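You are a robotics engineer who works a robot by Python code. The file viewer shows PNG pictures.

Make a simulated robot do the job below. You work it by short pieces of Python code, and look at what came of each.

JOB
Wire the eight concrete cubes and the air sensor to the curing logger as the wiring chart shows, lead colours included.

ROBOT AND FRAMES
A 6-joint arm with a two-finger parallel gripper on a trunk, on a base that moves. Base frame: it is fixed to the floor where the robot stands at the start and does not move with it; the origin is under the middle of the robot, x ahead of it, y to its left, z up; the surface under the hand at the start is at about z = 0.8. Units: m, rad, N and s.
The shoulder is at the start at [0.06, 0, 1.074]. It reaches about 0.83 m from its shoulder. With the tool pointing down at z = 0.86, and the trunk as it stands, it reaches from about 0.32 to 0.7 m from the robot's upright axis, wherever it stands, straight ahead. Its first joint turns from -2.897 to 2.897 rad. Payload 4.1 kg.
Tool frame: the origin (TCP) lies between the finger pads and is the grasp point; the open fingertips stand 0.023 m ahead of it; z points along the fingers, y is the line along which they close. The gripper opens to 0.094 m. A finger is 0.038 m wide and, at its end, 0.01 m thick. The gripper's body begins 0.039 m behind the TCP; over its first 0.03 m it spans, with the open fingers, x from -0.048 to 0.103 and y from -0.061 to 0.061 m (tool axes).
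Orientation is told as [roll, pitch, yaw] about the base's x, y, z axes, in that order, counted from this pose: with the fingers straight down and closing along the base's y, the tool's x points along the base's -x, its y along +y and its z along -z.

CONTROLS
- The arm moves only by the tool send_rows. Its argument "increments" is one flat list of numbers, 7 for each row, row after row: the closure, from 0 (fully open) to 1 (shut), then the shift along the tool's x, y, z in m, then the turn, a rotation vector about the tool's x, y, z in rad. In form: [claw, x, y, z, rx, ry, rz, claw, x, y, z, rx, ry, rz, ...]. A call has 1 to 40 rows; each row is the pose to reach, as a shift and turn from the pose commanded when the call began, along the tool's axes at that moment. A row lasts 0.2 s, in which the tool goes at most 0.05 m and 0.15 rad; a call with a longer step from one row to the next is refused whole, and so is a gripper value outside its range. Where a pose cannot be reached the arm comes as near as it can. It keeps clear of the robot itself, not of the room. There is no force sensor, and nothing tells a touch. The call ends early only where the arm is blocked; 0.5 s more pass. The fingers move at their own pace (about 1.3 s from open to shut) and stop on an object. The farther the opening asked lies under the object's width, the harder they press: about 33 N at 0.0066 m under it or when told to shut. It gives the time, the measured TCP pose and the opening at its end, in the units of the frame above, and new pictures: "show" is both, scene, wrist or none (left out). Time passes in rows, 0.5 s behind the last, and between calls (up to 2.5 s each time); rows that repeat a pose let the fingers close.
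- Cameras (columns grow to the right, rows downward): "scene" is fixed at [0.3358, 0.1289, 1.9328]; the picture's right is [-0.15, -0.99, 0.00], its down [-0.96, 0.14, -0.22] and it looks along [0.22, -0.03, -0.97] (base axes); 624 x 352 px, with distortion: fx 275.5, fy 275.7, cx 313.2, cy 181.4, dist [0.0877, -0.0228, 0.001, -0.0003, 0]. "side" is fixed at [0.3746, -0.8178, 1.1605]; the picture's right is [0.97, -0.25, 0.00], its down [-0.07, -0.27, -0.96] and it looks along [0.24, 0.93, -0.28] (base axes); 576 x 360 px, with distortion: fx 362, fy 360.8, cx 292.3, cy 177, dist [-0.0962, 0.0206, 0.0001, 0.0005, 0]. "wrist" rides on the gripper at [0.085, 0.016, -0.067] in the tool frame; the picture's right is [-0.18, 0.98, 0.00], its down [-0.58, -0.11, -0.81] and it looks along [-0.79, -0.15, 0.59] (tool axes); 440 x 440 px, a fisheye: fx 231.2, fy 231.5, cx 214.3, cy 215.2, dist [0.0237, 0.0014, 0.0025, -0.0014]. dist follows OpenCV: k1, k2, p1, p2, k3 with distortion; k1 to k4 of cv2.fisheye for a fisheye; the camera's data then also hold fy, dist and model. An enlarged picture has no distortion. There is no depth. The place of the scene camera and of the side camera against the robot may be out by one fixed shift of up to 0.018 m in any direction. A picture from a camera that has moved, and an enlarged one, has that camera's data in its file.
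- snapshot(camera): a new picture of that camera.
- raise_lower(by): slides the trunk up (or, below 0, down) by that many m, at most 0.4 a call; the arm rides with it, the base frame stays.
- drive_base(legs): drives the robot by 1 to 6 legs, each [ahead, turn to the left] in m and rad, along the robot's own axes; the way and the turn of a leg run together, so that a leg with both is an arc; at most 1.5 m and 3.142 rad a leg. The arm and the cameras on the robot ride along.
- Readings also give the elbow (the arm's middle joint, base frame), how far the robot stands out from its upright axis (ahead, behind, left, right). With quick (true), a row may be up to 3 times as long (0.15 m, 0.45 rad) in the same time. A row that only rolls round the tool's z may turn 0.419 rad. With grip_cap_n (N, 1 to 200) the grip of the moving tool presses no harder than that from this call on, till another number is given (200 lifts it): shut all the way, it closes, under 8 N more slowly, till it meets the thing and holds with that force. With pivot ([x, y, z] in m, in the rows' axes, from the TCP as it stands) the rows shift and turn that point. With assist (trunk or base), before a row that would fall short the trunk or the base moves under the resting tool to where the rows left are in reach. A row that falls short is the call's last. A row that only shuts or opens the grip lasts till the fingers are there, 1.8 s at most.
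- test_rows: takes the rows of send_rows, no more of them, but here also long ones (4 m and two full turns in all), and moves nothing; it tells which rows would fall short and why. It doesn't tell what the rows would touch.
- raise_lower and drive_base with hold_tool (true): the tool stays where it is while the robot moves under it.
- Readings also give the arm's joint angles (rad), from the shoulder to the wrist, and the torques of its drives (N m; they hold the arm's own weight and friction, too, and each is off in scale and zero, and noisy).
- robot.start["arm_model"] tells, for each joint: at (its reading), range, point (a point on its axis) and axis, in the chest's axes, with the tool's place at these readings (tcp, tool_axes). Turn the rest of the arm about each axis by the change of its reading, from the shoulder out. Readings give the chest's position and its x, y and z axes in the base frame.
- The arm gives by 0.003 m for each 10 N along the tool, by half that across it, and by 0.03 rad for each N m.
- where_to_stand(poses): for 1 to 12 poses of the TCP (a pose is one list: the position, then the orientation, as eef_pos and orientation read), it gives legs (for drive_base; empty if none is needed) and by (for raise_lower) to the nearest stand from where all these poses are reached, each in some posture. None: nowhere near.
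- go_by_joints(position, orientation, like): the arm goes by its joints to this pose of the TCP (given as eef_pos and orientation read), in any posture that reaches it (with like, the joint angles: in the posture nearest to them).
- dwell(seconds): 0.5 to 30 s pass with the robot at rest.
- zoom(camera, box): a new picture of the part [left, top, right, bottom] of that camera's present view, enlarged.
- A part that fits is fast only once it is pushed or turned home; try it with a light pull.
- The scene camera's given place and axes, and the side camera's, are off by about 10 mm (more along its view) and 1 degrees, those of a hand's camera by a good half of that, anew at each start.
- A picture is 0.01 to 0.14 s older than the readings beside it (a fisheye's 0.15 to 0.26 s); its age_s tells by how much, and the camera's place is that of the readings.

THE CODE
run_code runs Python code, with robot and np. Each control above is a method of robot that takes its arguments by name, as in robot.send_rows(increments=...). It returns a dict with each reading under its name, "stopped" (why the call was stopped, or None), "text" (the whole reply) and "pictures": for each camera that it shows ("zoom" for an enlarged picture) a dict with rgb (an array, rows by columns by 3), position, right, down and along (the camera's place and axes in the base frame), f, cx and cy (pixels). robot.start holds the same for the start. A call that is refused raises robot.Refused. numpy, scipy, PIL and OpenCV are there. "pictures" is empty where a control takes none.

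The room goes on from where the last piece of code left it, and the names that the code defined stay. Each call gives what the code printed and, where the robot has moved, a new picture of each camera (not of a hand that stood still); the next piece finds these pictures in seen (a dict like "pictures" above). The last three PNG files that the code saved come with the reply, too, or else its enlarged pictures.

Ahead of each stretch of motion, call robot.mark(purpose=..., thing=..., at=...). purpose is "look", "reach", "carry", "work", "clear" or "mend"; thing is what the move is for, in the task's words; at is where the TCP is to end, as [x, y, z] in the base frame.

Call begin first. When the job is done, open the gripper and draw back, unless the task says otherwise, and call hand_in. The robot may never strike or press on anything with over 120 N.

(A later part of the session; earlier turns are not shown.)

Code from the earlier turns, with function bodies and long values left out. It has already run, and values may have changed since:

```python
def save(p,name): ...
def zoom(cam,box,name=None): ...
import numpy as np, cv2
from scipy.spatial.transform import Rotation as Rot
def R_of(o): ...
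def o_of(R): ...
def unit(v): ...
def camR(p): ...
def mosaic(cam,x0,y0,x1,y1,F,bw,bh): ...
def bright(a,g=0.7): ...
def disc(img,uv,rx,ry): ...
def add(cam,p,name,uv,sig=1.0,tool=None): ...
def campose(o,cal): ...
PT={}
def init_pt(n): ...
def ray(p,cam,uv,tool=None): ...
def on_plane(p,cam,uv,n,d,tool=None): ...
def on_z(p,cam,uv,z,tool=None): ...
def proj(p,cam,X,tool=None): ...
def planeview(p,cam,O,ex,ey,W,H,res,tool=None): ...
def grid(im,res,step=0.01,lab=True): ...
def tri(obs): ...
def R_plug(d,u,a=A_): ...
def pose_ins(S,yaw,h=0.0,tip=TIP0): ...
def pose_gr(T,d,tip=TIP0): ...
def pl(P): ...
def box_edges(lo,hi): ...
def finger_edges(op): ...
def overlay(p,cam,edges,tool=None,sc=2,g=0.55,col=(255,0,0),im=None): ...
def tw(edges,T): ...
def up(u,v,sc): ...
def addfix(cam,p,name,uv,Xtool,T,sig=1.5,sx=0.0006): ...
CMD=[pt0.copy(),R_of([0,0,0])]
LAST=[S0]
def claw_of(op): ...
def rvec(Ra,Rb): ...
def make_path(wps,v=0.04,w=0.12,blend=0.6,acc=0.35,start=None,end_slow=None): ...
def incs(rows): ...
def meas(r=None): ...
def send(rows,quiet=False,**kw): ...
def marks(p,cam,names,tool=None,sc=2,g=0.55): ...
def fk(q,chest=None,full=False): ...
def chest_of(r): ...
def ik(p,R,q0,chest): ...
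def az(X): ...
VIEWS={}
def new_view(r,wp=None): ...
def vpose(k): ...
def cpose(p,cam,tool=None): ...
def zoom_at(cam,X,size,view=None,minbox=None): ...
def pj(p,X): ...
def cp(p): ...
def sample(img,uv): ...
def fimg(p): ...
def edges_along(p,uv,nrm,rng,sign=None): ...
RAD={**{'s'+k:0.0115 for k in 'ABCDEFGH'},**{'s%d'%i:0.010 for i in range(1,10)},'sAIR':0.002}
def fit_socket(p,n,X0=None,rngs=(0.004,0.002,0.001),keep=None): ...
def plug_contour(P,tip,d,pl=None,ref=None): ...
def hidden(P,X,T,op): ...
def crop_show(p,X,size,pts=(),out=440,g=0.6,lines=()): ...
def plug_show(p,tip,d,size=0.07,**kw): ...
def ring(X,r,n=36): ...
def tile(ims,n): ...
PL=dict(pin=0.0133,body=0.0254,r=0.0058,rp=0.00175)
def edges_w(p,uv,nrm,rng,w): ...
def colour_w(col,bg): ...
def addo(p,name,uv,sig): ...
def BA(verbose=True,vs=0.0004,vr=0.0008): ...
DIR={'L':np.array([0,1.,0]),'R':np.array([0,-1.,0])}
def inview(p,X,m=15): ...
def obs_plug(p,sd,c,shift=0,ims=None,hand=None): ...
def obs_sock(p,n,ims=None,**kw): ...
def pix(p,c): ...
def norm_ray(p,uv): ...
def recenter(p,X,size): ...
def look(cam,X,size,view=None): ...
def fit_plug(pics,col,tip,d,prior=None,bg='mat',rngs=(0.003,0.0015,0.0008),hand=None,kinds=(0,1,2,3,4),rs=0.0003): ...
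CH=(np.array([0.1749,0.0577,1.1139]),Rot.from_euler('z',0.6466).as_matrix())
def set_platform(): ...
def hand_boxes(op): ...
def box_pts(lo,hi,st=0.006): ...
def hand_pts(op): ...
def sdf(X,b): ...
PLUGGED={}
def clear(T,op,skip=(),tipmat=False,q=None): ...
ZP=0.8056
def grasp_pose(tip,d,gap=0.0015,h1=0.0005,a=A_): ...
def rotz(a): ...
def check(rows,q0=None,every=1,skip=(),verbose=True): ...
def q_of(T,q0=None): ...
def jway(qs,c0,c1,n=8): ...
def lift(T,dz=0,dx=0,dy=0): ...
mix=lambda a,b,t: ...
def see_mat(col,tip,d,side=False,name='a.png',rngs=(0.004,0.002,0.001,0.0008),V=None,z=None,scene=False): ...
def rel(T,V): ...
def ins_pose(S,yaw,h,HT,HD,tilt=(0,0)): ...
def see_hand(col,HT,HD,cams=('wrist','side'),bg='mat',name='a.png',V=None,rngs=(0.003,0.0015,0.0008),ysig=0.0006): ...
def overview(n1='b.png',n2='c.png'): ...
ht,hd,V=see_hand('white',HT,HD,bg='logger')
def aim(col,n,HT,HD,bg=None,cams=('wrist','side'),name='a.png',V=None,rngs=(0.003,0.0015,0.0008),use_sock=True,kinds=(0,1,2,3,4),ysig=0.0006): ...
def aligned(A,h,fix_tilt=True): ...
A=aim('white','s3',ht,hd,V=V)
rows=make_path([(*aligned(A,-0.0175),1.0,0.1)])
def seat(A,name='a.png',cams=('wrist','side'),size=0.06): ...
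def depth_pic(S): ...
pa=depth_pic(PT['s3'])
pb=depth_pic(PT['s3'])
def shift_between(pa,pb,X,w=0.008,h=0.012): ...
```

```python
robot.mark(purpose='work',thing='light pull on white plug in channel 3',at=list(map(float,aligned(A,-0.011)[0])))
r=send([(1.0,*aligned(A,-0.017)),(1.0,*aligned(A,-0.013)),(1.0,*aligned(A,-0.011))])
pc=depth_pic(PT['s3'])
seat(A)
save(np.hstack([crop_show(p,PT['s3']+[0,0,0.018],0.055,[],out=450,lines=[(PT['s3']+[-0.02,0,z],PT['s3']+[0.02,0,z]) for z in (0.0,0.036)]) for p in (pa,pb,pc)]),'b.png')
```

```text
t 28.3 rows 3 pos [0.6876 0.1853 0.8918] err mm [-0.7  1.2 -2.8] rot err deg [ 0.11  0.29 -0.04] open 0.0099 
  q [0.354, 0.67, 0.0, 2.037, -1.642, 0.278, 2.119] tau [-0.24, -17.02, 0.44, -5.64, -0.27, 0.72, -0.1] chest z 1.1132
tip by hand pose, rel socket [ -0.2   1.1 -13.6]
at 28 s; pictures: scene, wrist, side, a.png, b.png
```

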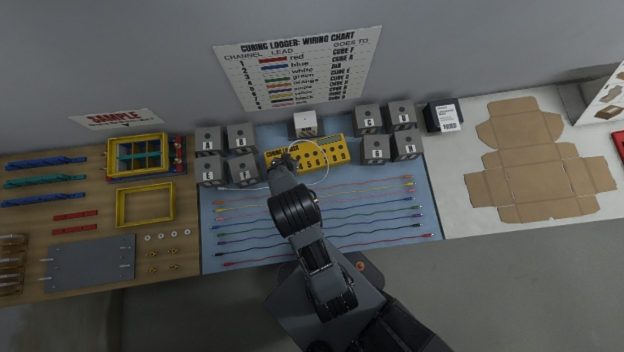

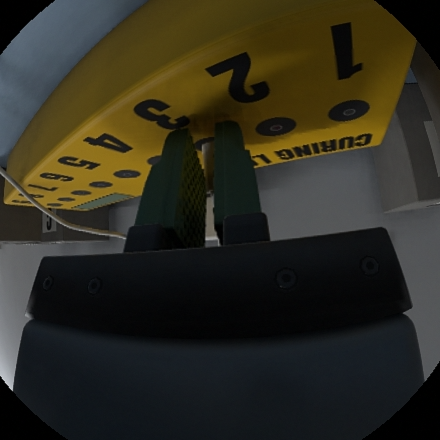

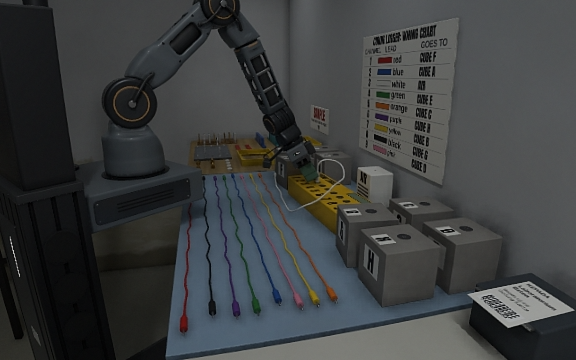

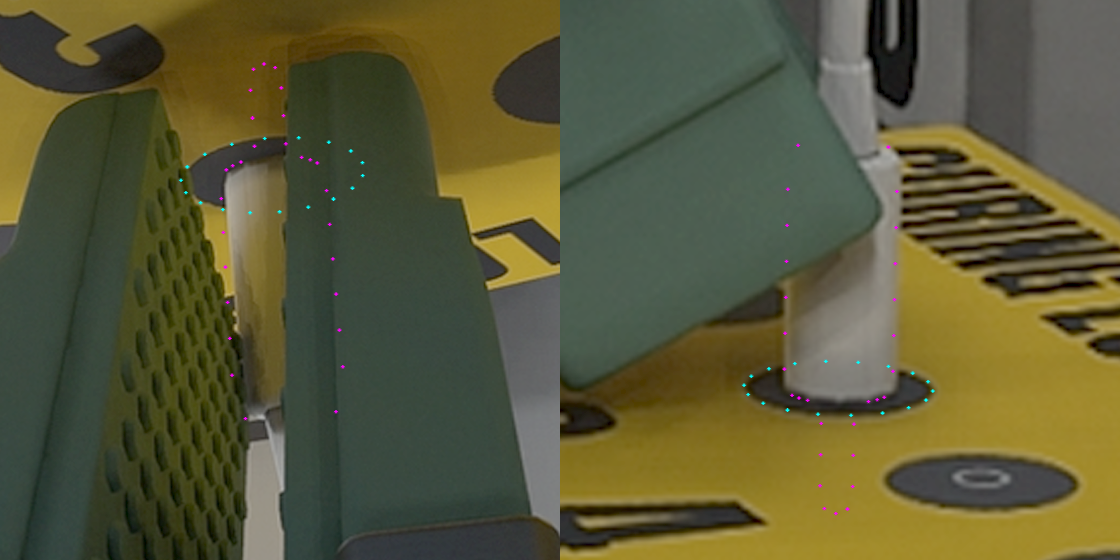

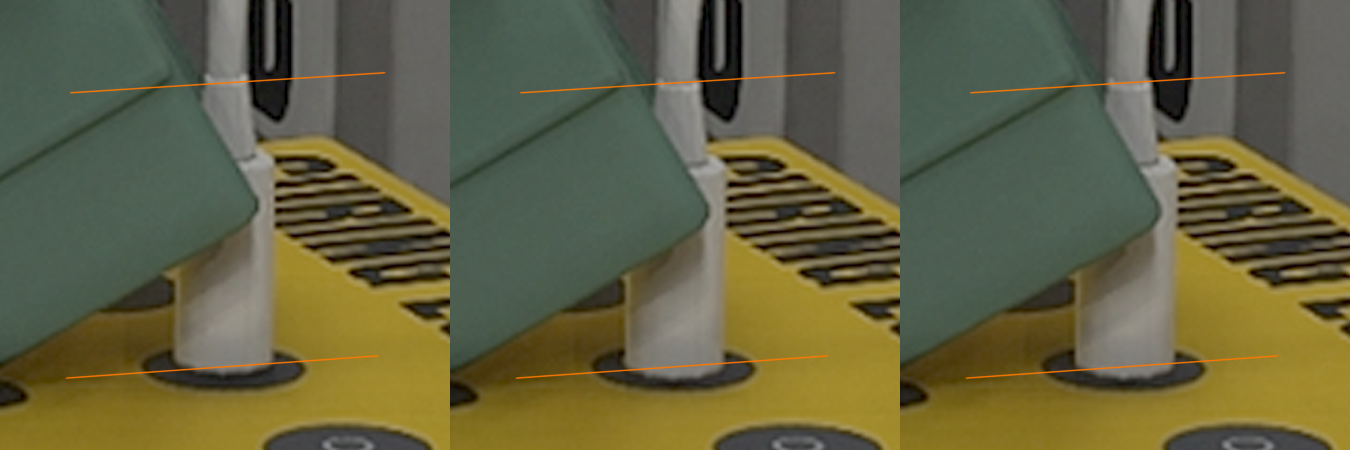

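```python
A['done']=True; SEATREF={'s3':pc}
overview('a.png','b.png')
p=look('scene',PT['pLwhite'],0.2); save(grid(bright(planeview(p,'scene',[0.62,0.46,ZP],[0,-1,0],[-1,0,0],1000,600,0.0002)),0.0002),'c.png')
```

```text
at 28 s; pictures: a.png, b.png, c.png
```

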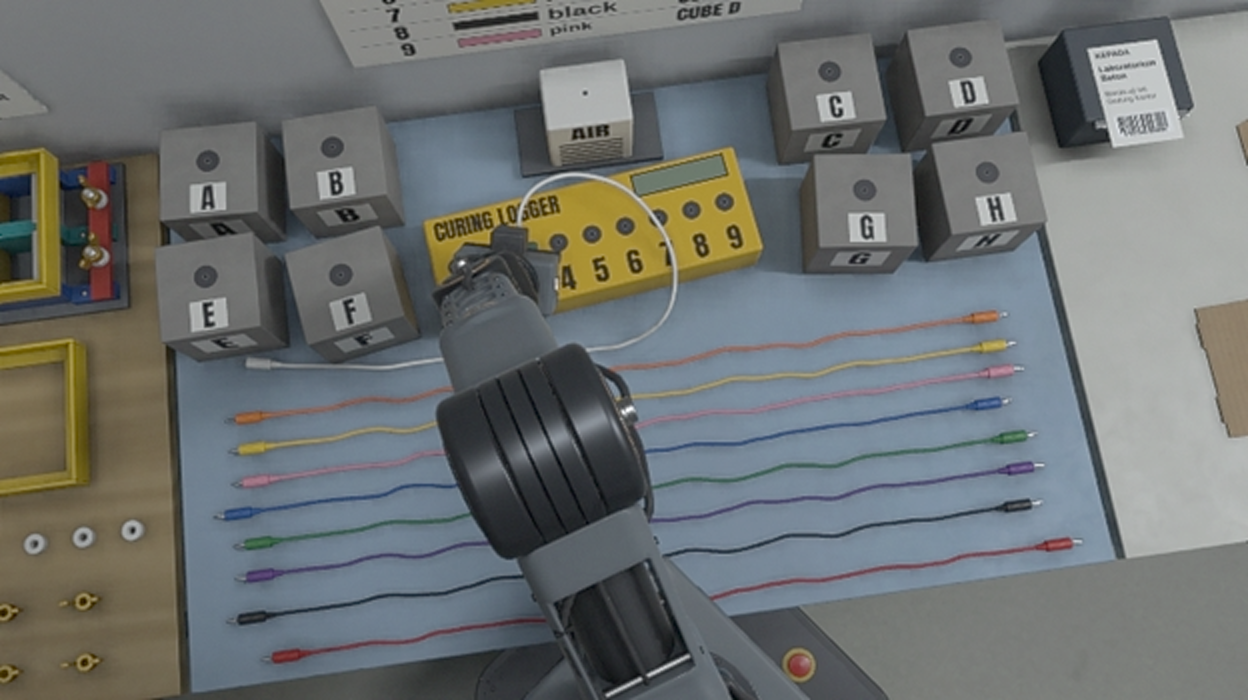

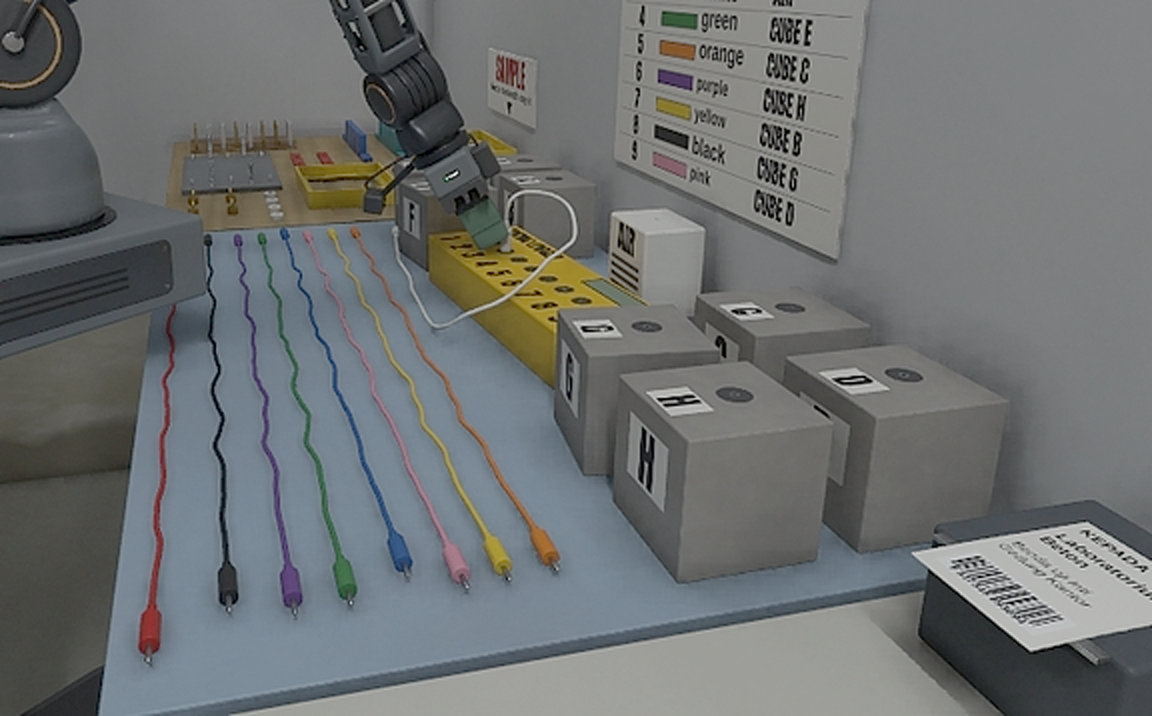

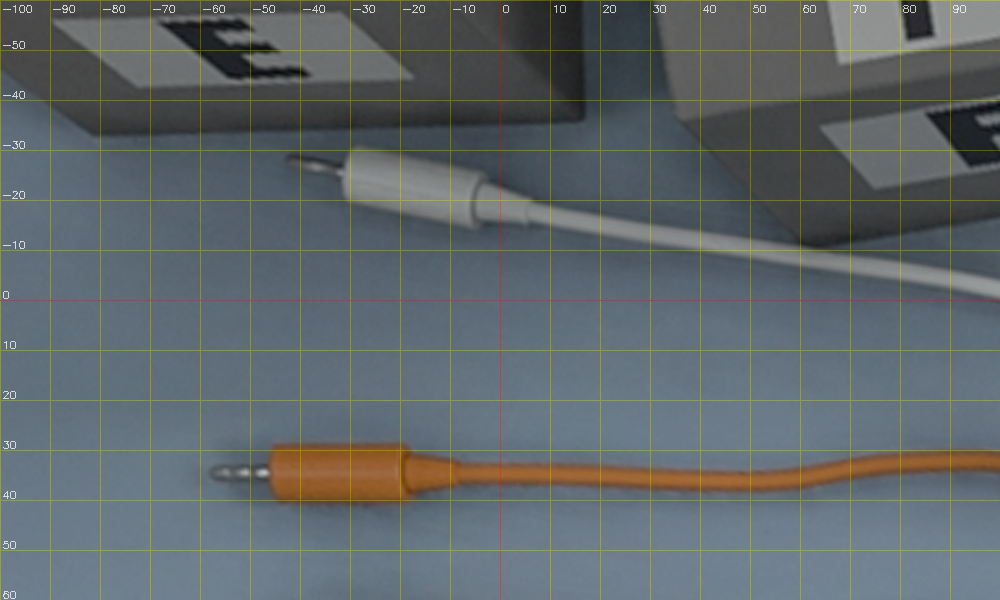

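```python
PLUGGED['s3']='white'
def release_rows(A,op=0.021,h=-0.0138,back=0.045):
    T=aligned(A,h); c=claw_of(op)
    rows=[(1.0,*T),(c,*T),(c,*T)]
    z=T[1][:,2]; away=unit(-z+[0,0,0.35]); return rows,(T[0]+back*away,T[1]),c
def transit(Tfrom,qfrom,qto,c0,c1,up=0.0,q5=None,n=10,qmid=None):
    qm=(np.array(qfrom)+qto)/2 if qmid is None else np.array(qmid,float)
    if up:
        p,R=fk(qm,CH); q2=q_of((p+[0,0,up],R),qm) if abs(qm[5])>0.3 else qm; qm[[0,1,3]]=q2[[0,1,3]]
    if q5 is not None: qm[5]=q5
    return jway([qfrom,qm,qto],c0,c1,n)
def low(rows,op=0.02):
    H,ix=hand_pts(op); out=[]
    for c,p,R in rows:
        X=p+H@R.T; i=X[:,2].argmin(); out.append(X[i])
    return np.array(out)
for y,x in ((0.31,0.612),(0.295,0.609),(0.28,0.606)):
    for psi in (12,16,20):
        d=rotz(-np.radians(psi))@DIR['L']; T=grasp_pose(np.array([x,y,ZP])+0.0345*d,d); print(y,psi,clear(T,0.016,skip=['mat'])[:2])
dC=rotz(-np.radians(18))@DIR['L']; Tc=grasp_pose(np.array([0.609,0.295,ZP])+0.0345*dC,dC)
rr,Tr,c=release_rows(A); qr=q_of(Tr); pre=lift(Tc,0.11,-0.03,-0.01); qp=q_of(pre,[0.3,0.8,0,2,2.3,0.8,0.3]); print(qr,qp)
qm=(qr+qp)/2; qm[1]-=0.45; qm[5]=0.45
cl=claw_of(0.016)
rows=rr+make_path([(*Tr,c,0.5)]+jway([qr,qm,qp],c,cl,12)+[(*lift(Tc,0.025,-0.003),cl,0.6)],start=(rr[-1][1],rr[-1][2],c),v=0.045,w=0.135)
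Q=check(rows[4:],q0=LAST[0]['joint angles'],skip=['s3'])
for (c_,p,R),q,l in list(zip(rows[4:],Q[1:],low(rows[4:])))[::2]: print(p,R[:,2].round(2),q.round(2),l.round(3))
print(robot.test_rows(increments=incs(rows[:40]))['text'])
```

```text
0.31 12 [(-5.6, 'logger', 'body'), (4.8, 'F', 'tip+')]
0.31 16 [(-2.6, 'logger', 'body'), (4.1, 'F', 'tip+')]
0.31 20 [(0.2, 'logger', 'body'), (3.5, 'F', 'tip+')]
0.295 12 [(-2.2, 'logger', 'body'), (10.2, 'F', 'tip+')]
0.295 16 [(1.1, 'logger', 'body'), (9.5, 'F', 'tip+')]
0.295 20 [(4.4, 'logger', 'body'), (8.9, 'F', 'tip+')]
0.28 12 [(2.1, 'logger', 'body'), (15.7, 'F', 'tip+')]
0.28 16 [(5.3, 'logger', 'body'), (15.4, 'F', 'tip+')]
0.28 20 [(8.7, 'logger', 'body'), (15.3, 'F', 'tip+')]
[ 0.3267  0.5316  0.      2.1136 -1.4259  0.2949  1.9167] [0.5314 0.6035 0.     2.3433 1.8863 0.976  0.214 ]
rows 24 step 0.026 0.135 max dq [0.01 0.09 0.06 0.23 0.05 0.13] limit margin [2.33 1.14 0.23 0.89 1.   0.88] min|q5| 0.28 clear (11.2, 'logger', 'body', 23) q end [0.51 0.92 0.   2.13 1.97 1.01 0.09]
[0.6823 0.1858 0.9067] [ 0.49 -0.14 -0.86] [ 0.34  0.62  0.    2.07 -1.59  0.28  2.07] [0.683 0.206 0.877]
[0.6658 0.1819 0.9423] [ 0.46 -0.16 -0.87] [ 0.34  0.5   0.    2.13 -1.25  0.31  1.83] [0.654 0.165 0.913]
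[0.6426 0.169  0.9599] [ 0.36 -0.16 -0.92] [ 0.36  0.41  0.    2.16 -0.79  0.36  1.59] [0.626 0.158 0.93 ]
[0.6118 0.1689 0.9626] [ 0.21 -0.09 -0.97] [ 0.39  0.36  0.    2.19 -0.35  0.43  1.36] [0.59  0.166 0.934]
[0.5813 0.1823 0.9586] [ 0.07  0.04 -1.  ] [0.42 0.34 0.   2.21 0.05 0.51 1.15] [0.556 0.188 0.934]
[0.5571 0.2052 0.9543] [-0.04  0.23 -0.97] [0.44 0.35 0.   2.24 0.43 0.58 0.96] [0.546 0.185 0.926]
[0.5431 0.2318 0.9522] [-0.09  0.43 -0.9 ] [0.46 0.38 0.   2.27 0.79 0.67 0.78] [0.527 0.22  0.922]
[0.5413 0.2567 0.9514] [-0.06  0.62 -0.78] [0.49 0.43 0.   2.29 1.14 0.75 0.59] [0.522 0.254 0.921]
[0.5521 0.273  0.9489] [ 0.05  0.76 -0.65] [0.51 0.5  0.   2.32 1.49 0.85 0.41] [0.533 0.279 0.919]
[0.5717 0.276  0.9382] [ 0.22  0.82 -0.53] [0.53 0.59 0.   2.33 1.82 0.95 0.24] [0.555 0.29  0.91 ]
[0.5891 0.28   0.8964] [ 0.27  0.82 -0.5 ] [0.52 0.76 0.   2.25 1.94 1.   0.14] [0.573 0.296 0.868]
[0.6019 0.2848 0.8563] [ 0.27  0.82 -0.5 ] [0.51 0.91 0.   2.14 1.97 1.01 0.1 ] [0.615 0.292 0.828]
every row is in reach
at 28 s; pictures: scene, wrist, side
```

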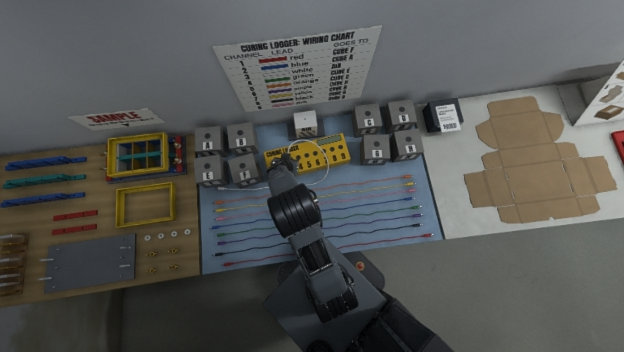

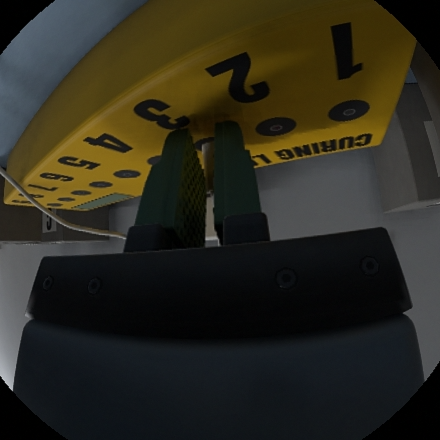

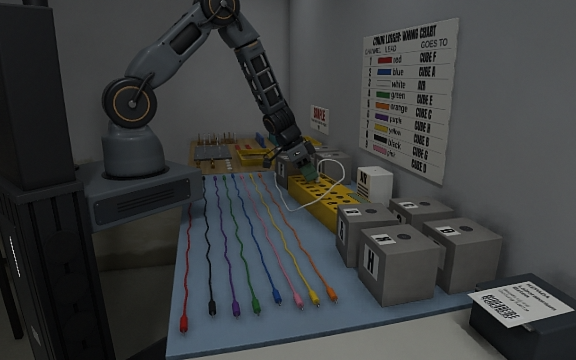

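```python
Tc=grasp_pose(np.array([0.606,0.28,ZP])+0.0345*dC,dC)
pre=lift(Tc,0.11,-0.03,-0.01); qp=q_of(pre,qp); qm=(qr+qp)/2; qm[1]-=0.45; qm[5]=0.45
rows=rr+make_path([(*Tr,c,0.5)]+jway([qr,qm,qp],c,cl,12)+[(*lift(Tc,0.025,-0.003),cl,0.6)],start=(rr[-1][1],rr[-1][2],c),v=0.045,w=0.135)
def run_marked(parts,**kw):
    for rows_,m in parts:
        robot.mark(purpose=m[0],thing=m[1],at=list(map(float,m[2]))); r=send(rows_,**kw)
    return r
check(rows[4:],q0=LAST[0]['joint angles'],skip=['s3'])
r=run_marked([(rows[:3],('clear','white plug in channel 3',Tr[0])),(rows[3:],('reach','white lead, by its cable',Tc[0]))])
V=new_view(r)
pw=look('wrist',[0.606,0.29,0.802],0.16,V)
save(grid(bright(planeview(pw,'wrist',[0.606,0.29,0.802],[0,-1,0],[-1,0,0],800,500,0.0002,V)),0.0002),'a.png')
overview()
```

```text
rows 24 step 0.026 0.135 max dq [0.02 0.1  0.06 0.23 0.05 0.13] limit margin [2.29 1.14 0.22 0.93 0.99 0.88] min|q5| 0.28 clear (15.7, 'logger', 'body', 23) q end [0.55 0.92 0.   2.15 1.94 1.02 0.08]
t 29.5 rows 3 pos [0.6879 0.1841 0.8911] err mm [-0.4  0.  -0.7] rot err deg [ 0.04 -0.22  0.05] open 0.0209 
  q [0.354, 0.672, 0.0, 2.042, -1.691, 0.283, 2.168] tau [0.35, -14.54, 0.36, -5.14, -0.18, 0.27, -0.15] chest z 1.1127
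t 34.9 rows 25 pos [0.5995 0.2699 0.8519] err mm [-0.3 -0.2 -1.6] rot err deg [-0.01  0.    0.05] open 0.016 
  q [0.555, 0.916, 0.0, 2.152, 1.937, 1.019, 0.079] tau [0.1, -15.12, 0.35, -2.03, 0.13, 0.99, -0.15] chest z 1.1127
at 35 s; pictures: scene, wrist, side, a.png, b.png, c.png
```

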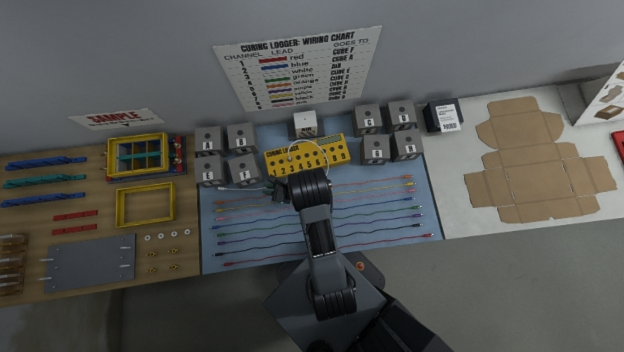

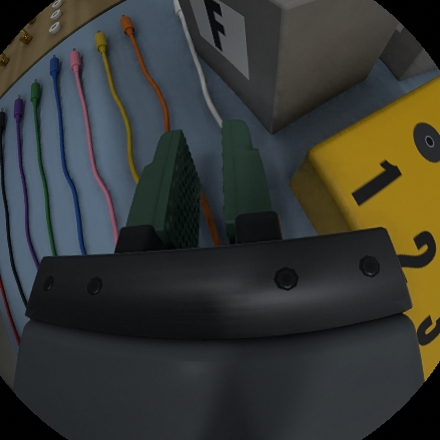

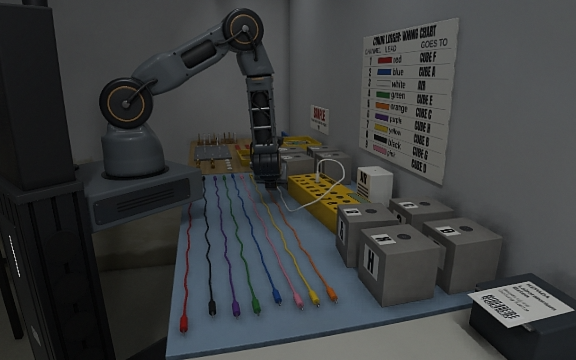

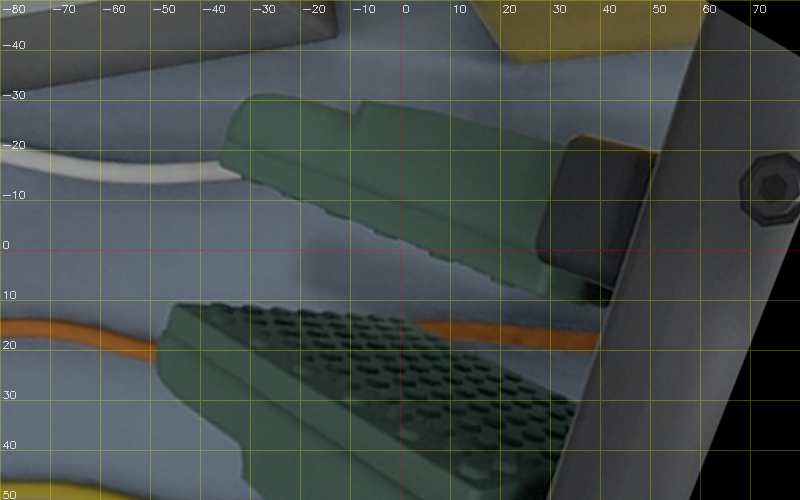

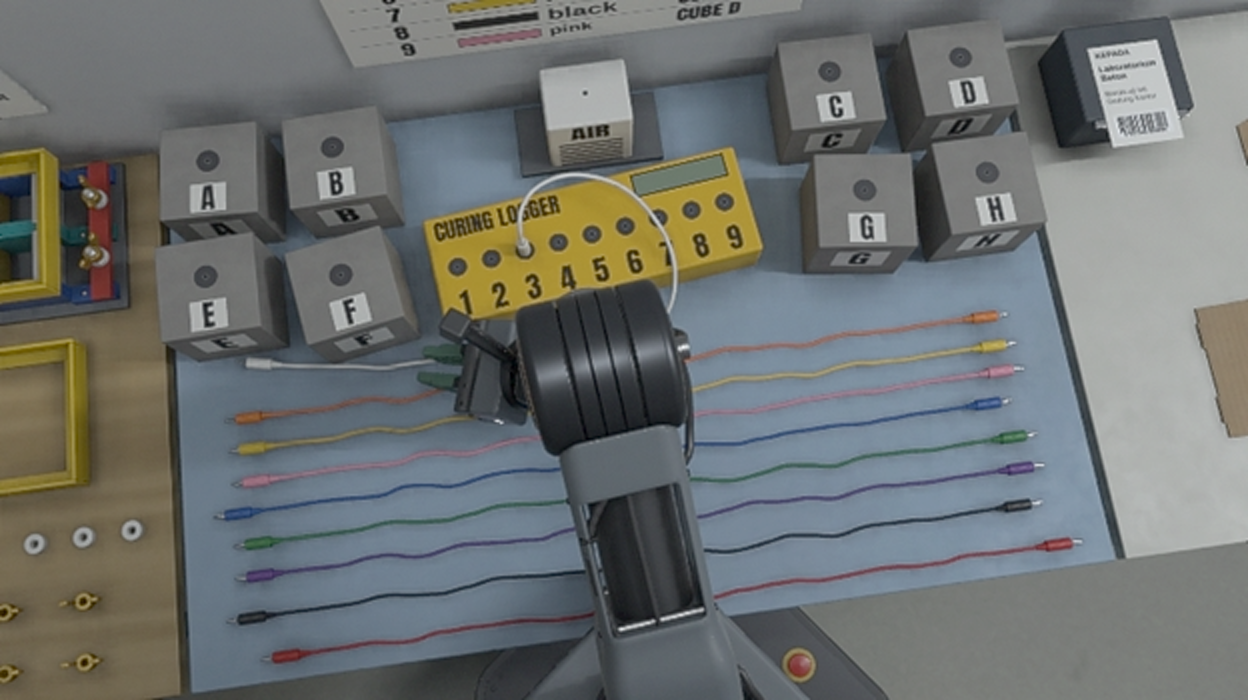

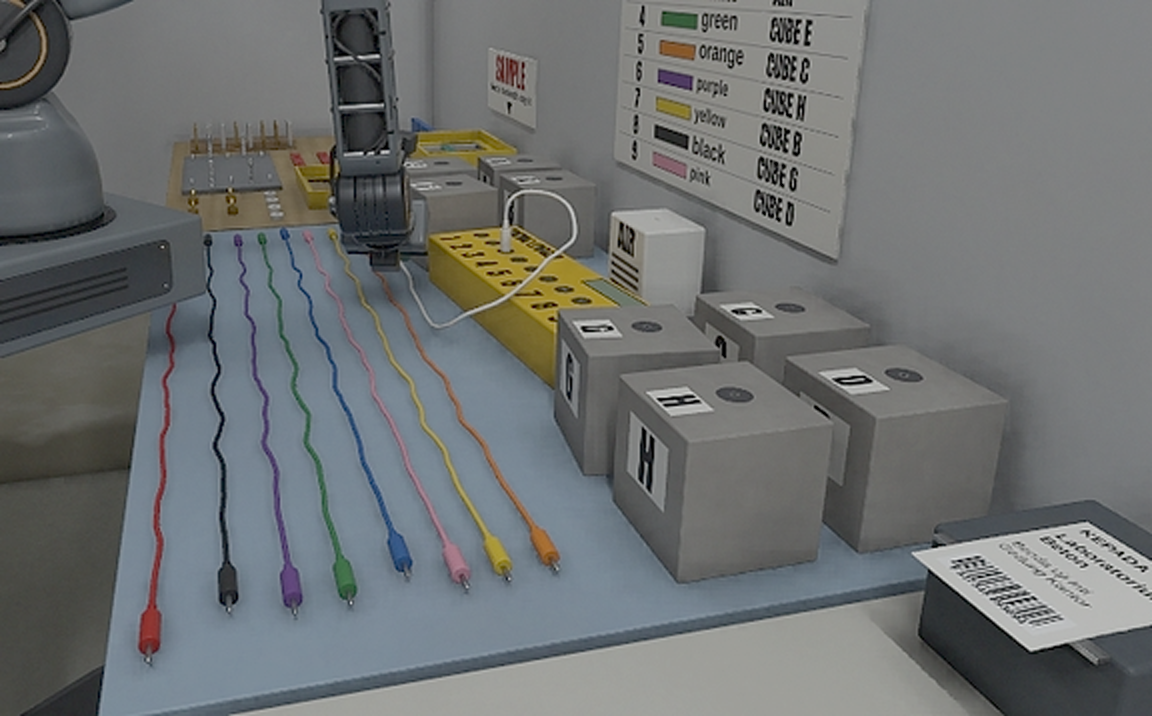

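```python
p1=look('side',[0.61,0.2,0.81],0.2); p2=look('scene',[0.61,0.28,0.81],0.2)
O=[0.61,0.24,0.802]
a=grid(bright(planeview(p1,'side',O,[0,-1,0],[-1,0,0],1200,400,0.00025),0.5),0.00025)
b=grid(bright(planeview(p2,'scene',O,[0,-1,0],[-1,0,0],1200,400,0.00025),0.5),0.00025)
save(np.vstack([a,b]),'a.png'); save(cv2.resize(bright(p1['rgb'],0.5),None,fx=2,fy=2,interpolation=cv2.INTER_CUBIC),'b.png')
for y,x in ((0.295,0.622),(0.28,0.621),(0.26,0.619),(0.24,0.617),(0.2,0.614)):
    for psi in (18,25,32,38):
        d=rotz(-np.radians(psi))@DIR['L']; T=grasp_pose(np.array([x,y,ZP])+0.0345*d,d); print(y,psi,clear(T,0.016,skip=['mat'])[:2])
```

```text
0.295 18 [(-7.7, 'logger', 'body'), (-3.7, 'F', 'tip+')]
0.295 25 [(-4.4, 'F', 'tip+'), (-2.2, 'logger', 'body')]
0.295 32 [(-1.3, 'F', 'tip+'), (3.4, 'logger', 'body')]
0.295 38 [(-1.7, 'F', 'tip+'), (8.7, 'logger', 'body')]
0.28 18 [(-6.1, 'logger', 'body'), (6.5, 'F', 'tip+')]
0.28 25 [(-0.4, 'logger', 'body'), (8.1, 'F', 'tip+')]
0.28 32 [(4.5, 'logger', 'fin+'), (9.0, 'F', 'tip+')]
0.28 38 [(4.8, 'logger', 'fin+'), (10.2, 'F', 'tip+')]
0.26 18 [(-2.2, 'logger', 'body'), (26.0, 'F', 'tip+')]
0.26 25 [(1.5, 'logger', 'tip+'), (27.0, 'F', 'tip+')]
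0.26 32 [(-0.1, 'logger', 'tip+'), (28.0, 'F', 'tip-')]
0.26 38 [(-1.3, 'logger', 'tip+'), (26.8, 'F', 'tip-')]
0.24 18 [(1.2, 'logger', 'body'), (45.6, 'F', 'tip+')]
0.24 25 [(1.9, 'logger', 'tip+'), (46.2, 'F', 'tip-')]
0.24 32 [(1.3, 'logger', 'tip+'), (45.1, 'F', 'tip-')]
0.24 38 [(1.0, 'logger', 'tip+'), (43.7, 'F', 'tip-')]
0.2 18 [(8.0, 'logger', 'body'), (55.6, 'logger', 'wrist')]
0.2 25 [(9.4, 'logger', 'tip+'), (67.0, 's3', 'body')]
0.2 32 [(8.8, 'logger', 'tip+'), (72.0, 's3', 'tip+')]
0.2 38 [(8.6, 'logger', 'tip+'), (63.8, 'platform', 'wrist')]
at 35 s; pictures: a.png, b.png
```

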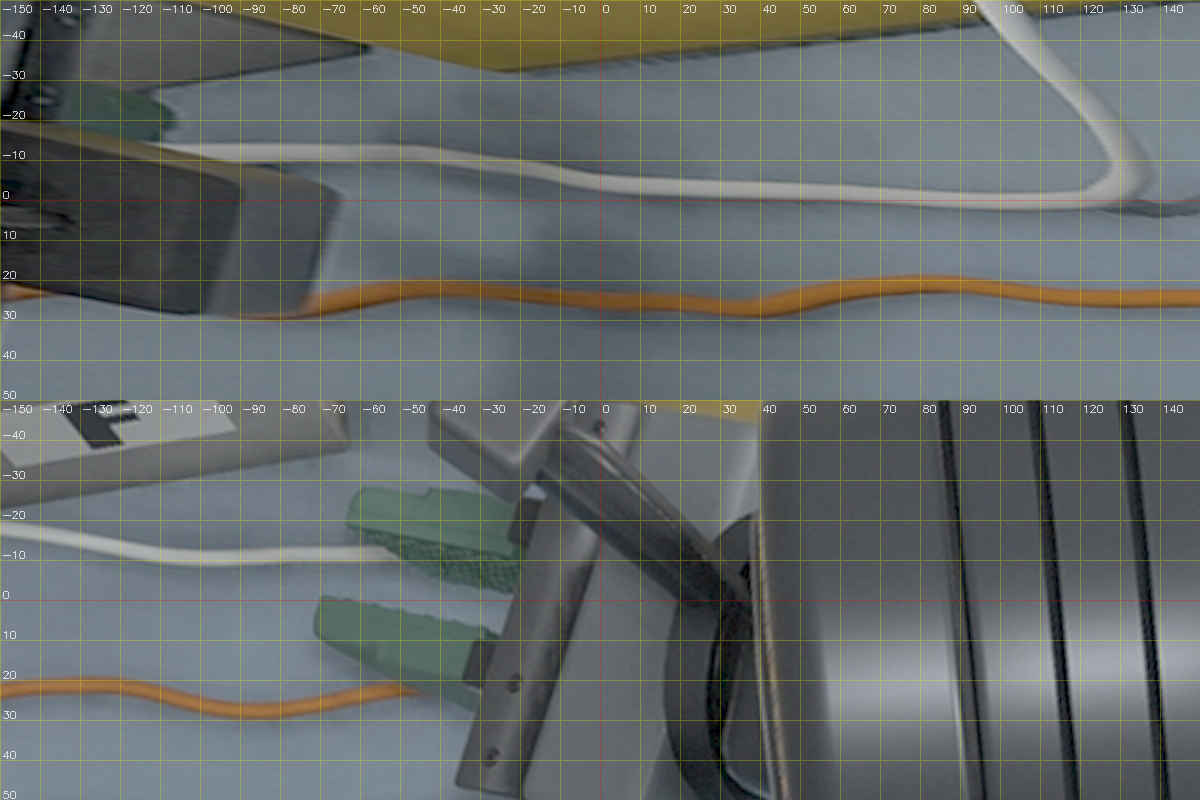

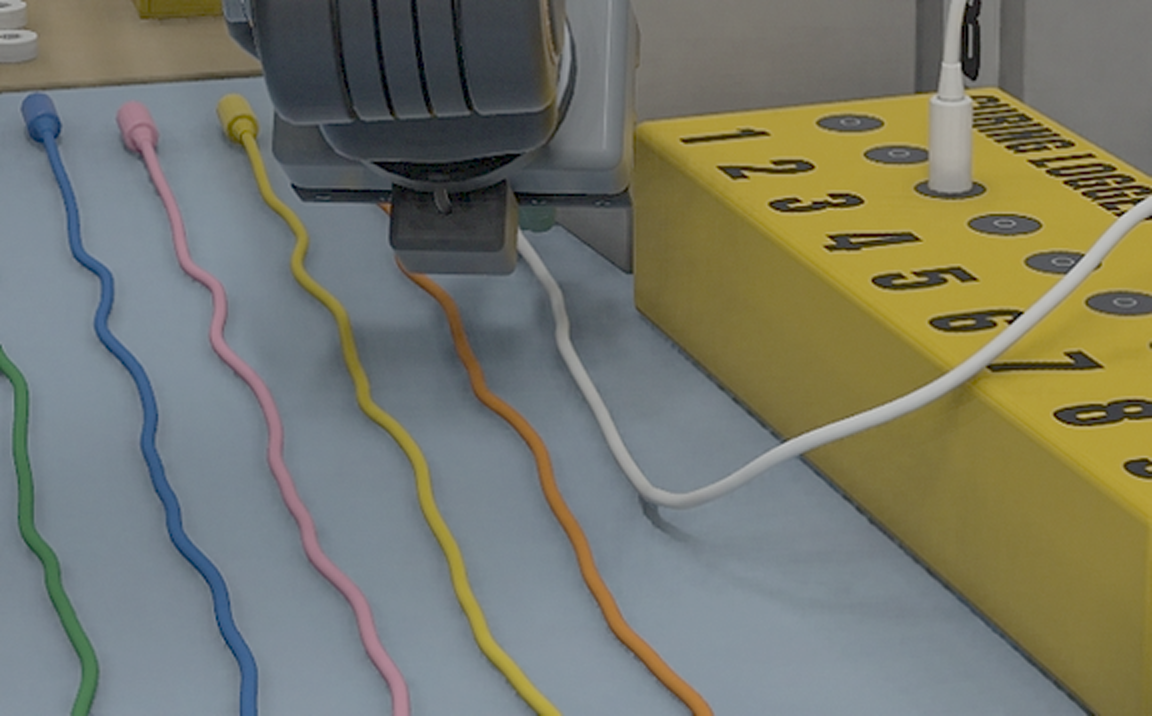

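```python
dC=rotz(-np.radians(33))@DIR['L']; Tc=grasp_pose(np.array([0.6208,0.281,ZP])+0.0345*dC,dC,h1=0.0002)
print(clear(Tc,0.016))
rows=make_path([(*lift(Tc,0.014),None,0.6),(*Tc,None,0.2)]); rows+=[(1.0,*Tc)]
check(rows)
robot.mark(purpose='reach',thing='white lead, by its cable',at=list(map(float,Tc[0])))
r=send(rows,grip_cap_n=15)
V=new_view(r); print(vpose(V)[0]-CMD[0])
pw=look('wrist',[0.621,0.29,0.802],0.1,V); p1=look('side',[0.62,0.28,0.81],0.1)
save(np.hstack([crop_show(p,np.array([0.621,0.285,0.805]),0.09,out=560) for p in (pw,p1)]),'a.png')
```

```text
[(5.2, 'logger', 'fin+'), (8.4, 'F', 'tip+'), (10.1, 'mat', 'sidebox')]
rows 9 step 0.007 0.072 max dq [0.02 0.02 0.01 0.1  0.01 0.02] limit margin [2.31 1.07 0.38 0.55 0.95 2.92] min|q5| 1.02 clear (5.2, 'logger', 'fin+', 5) q end [ 0.49  0.99  0.    2.16  2.31  1.06 -0.01]
t 37.9 rows 9 pos [0.6152 0.2701 0.8284] err mm [ 0.1 -2.2  0.2] rot err deg [0.1  0.07 0.24] open 0.0024 
  q [0.49, 0.991, 0.0, 2.164, 2.306, 1.056, -0.01] tau [0.17, -14.42, 0.24, -2.16, -0.06, 1.0, -0.11] chest z 1.1127
[-0.0003 -0.002  -0.0005]
at 38 s; pictures: scene, wrist, side, a.png
```

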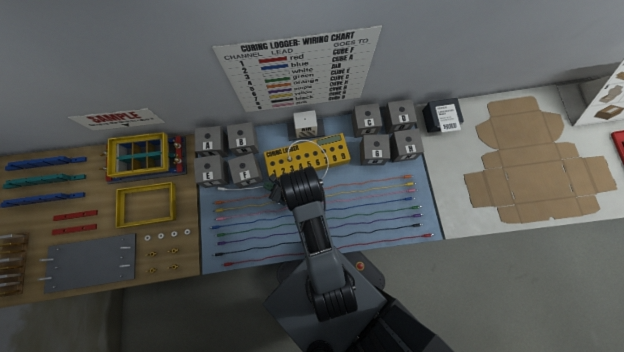

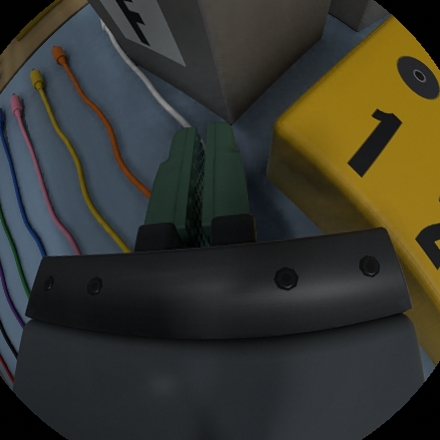

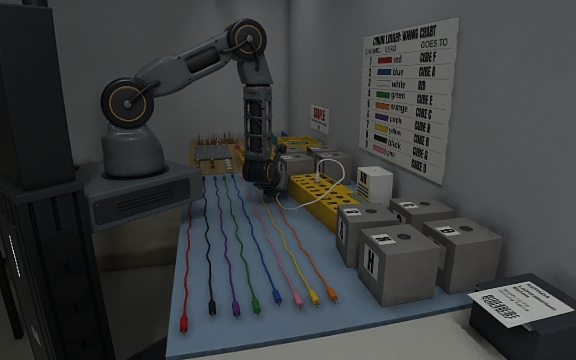

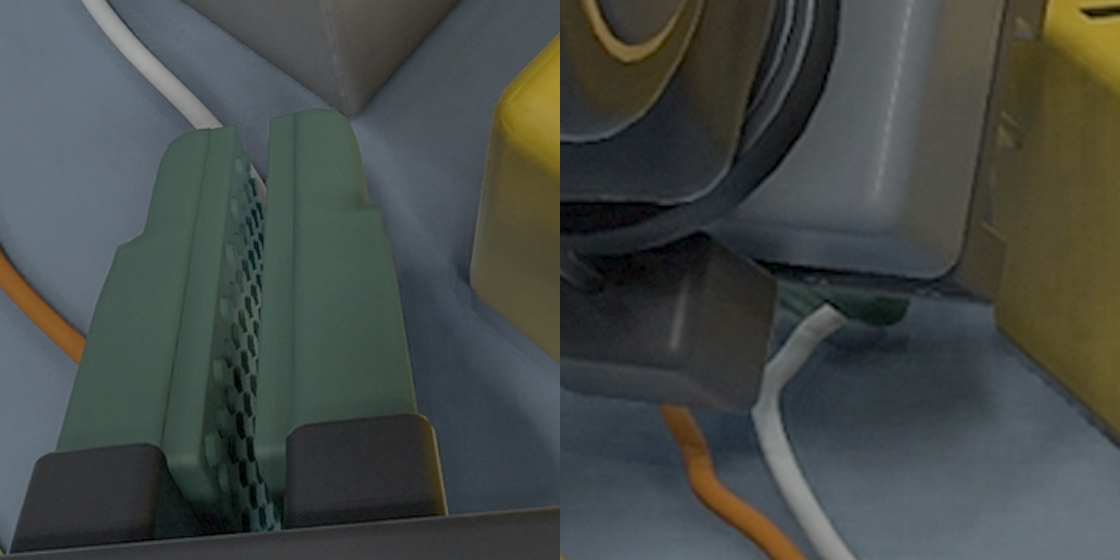

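```python
def cable_pose(x,y,h,psi,sd='L'):
    d=rotz((-1 if sd=='L' else 1)*np.radians(psi))@DIR[sd]; return grasp_pose(np.array([x,y,ZP])+0.0345*d,d,h1=h)
Ta=cable_pose(0.605,0.25,0.02,28); Tb=cable_pose(0.592,0.15,0.03,18); Td=cable_pose(0.570,0.03,0.022,16)
rows=make_path([(*Ta,1.0),(*Tb,1.0),(*Td,1.0)],v=0.022)
check(rows)
robot.mark(purpose='carry',thing='white lead, plug drawn clear of the cubes',at=list(map(float,Td[0])))
r=send(rows)
V=new_view(r)
p2=look('scene',[0.61,0.2,0.81],0.2); pw=look('wrist',[0.61,0.2,0.805],0.2,V)
O=[0.61,0.2,ZP]
a=grid(bright(planeview(pw,'wrist',O,[0,-1,0],[-1,0,0],1000,500,0.00025,V),0.6),0.00025)
b=grid(bright(planeview(p2,'scene',O,[0,-1,0],[-1,0,0],1000,500,0.00025),0.6),0.00025)
save(np.vstack([a,b]),'a.png'); overview()
```

```text
rows 15 step 0.022 0.043 max dq [0.08 0.03 0.03 0.12 0.02 0.03] limit margin [1.58 1.07 0.35 0.56 0.89 2.81] min|q5| 1.04 clear (7.7, 'logger', 'body', 0) q end [1.28 0.96 0.   1.99 1.13 1.12 0.19]
t 41.6 rows 15 pos [0.5679 0.0196 0.8496] err mm [ 0.8 -0.4 -0.4] rot err deg [ 0.01  0.06 -0.36] open 0.0026 
  q [1.283, 0.958, 0.0, 1.997, 1.127, 1.119, 0.195] tau [-0.03, -15.43, 0.41, -2.21, 0.19, 0.98, -0.13] chest z 1.1126
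at 42 s; pictures: scene, wrist, side, a.png, b.png, c.png
```

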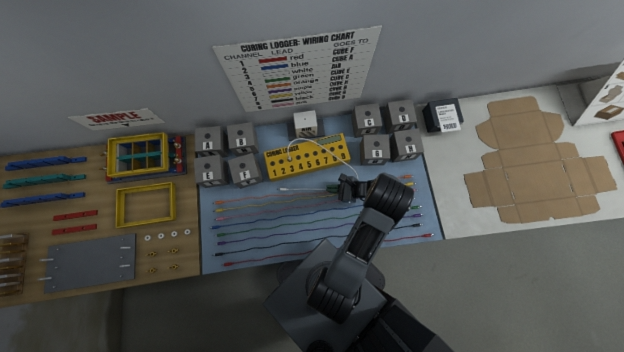

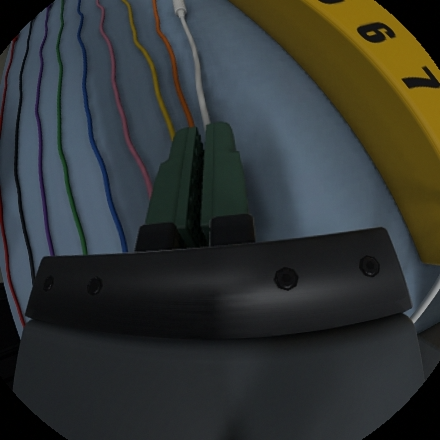

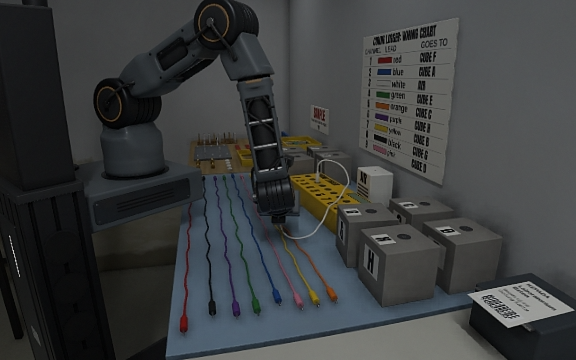

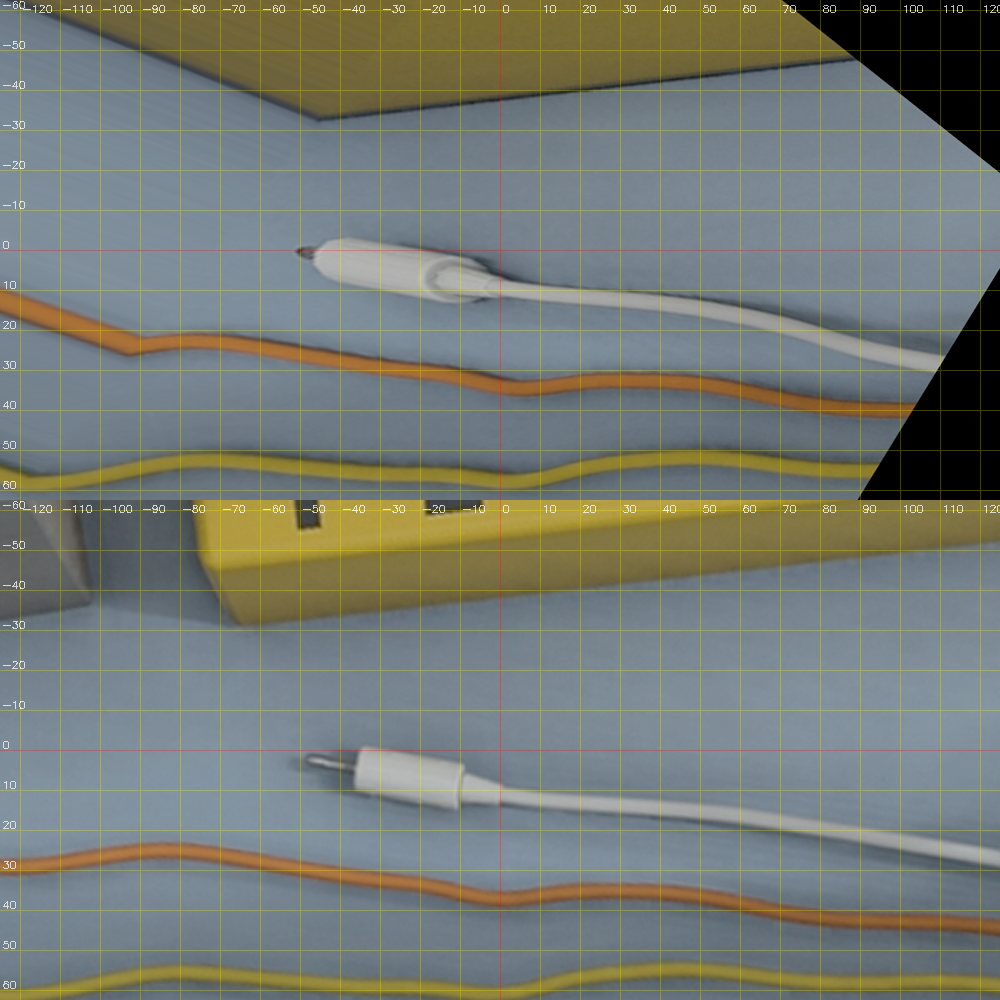

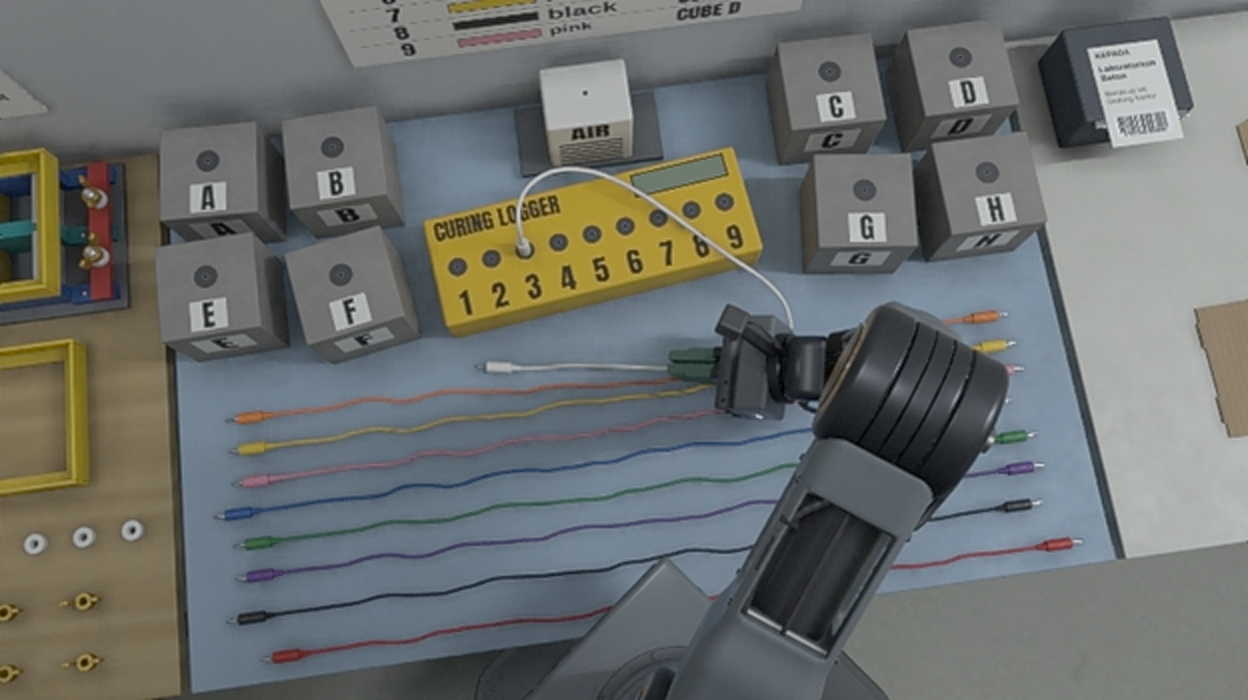

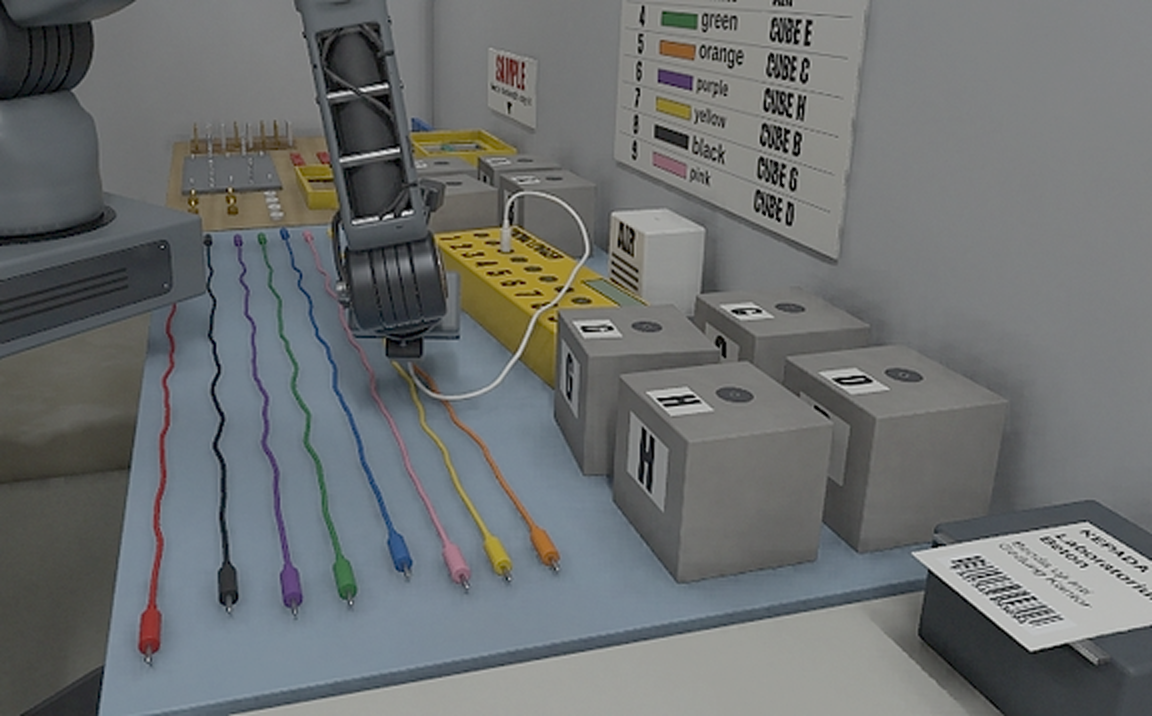

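```python
d=rotz(-np.radians(10))@DIR['L']; tip=np.array([0.6078,0.2495,ZP]); Tg=grasp_pose(tip,d); print(clear(Tg,0.022))
cl=claw_of(0.022); Tl=lift(CMD,-0.010)
rows=[(1.0,*lift(CMD,-0.005)),(cl,*Tl),(cl,*Tl)]
rows2=make_path([(*lift(Tg,0.018),cl)],start=(*Tl,cl),v=0.035)
check(rows+rows2)
r=run_marked([(rows,('clear','white cable',Tl[0])),(rows2,('reach','white lead, free plug',Tg[0]))])
V=new_view(r)
p2=look('scene',[0.61,0.2,0.81],0.2); pw=look('wrist',[0.61,0.23,0.805],0.2,V)
a=grid(bright(planeview(pw,'wrist',O,[0,-1,0],[-1,0,0],1000,500,0.00025,V),0.6),0.00025)
b=grid(bright(planeview(p2,'scene',O,[0,-1,0],[-1,0,0],1000,500,0.00025),0.6),0.00025)
save(np.vstack([a,b]),'b.png')
tW,dW2,V=see_mat('white',tip,d,V=V)
```

```text
[(10.4, 'mat', 'sidebox'), (11.3, 'logger', 'body'), (46.1, 'logger', 'wrist')]
rows 11 step 0.036 0.02 max dq [0.1  0.02 0.03 0.08 0.02 0.02] limit margin [1.58 1.07 0.49 1.3  0.89 2.81] min|q5| 1.04 clear (14.2, 'logger', 'body', 10) q end [0.76 0.95 0.   2.06 1.56 1.04 0.14]
t 42.6 rows 3 pos [0.569  0.0205 0.8406] err mm [1.9 0.5 0.6] rot err deg [0.02 0.11 0.26] open 0.0217 
  q [1.278, 0.991, 0.0, 1.972, 1.127, 1.115, 0.187] tau [0.16, -15.77, 0.34, -1.92, 0.17, 0.93, -0.11] chest z 1.1127
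t 44.6 rows 8 pos [0.6007 0.2055 0.8462] err mm [ 0.7  0.2 -0.3] rot err deg [-0.24  0.01 -0.15] open 0.0217 
  q [0.759, 0.951, 0.0, 2.066, 1.564, 1.04, 0.145] tau [0.49, -14.72, 0.28, -2.28, 0.15, 1.1, -0.16] chest z 1.1126
tip [0.6108 0.2492 0.8056] dir [ 0.2304  0.9731 -0.0003] [('wrist', 31, 20, 0.1, 5.85)] 
 in tool: tip [-11.8   1.8  59.9] dir [0.5016 0.0541 0.8634] pose-cmd [ 0.8 -0.9 -0.6]
at 45 s; pictures: scene, wrist, side, b.png, a.png
```

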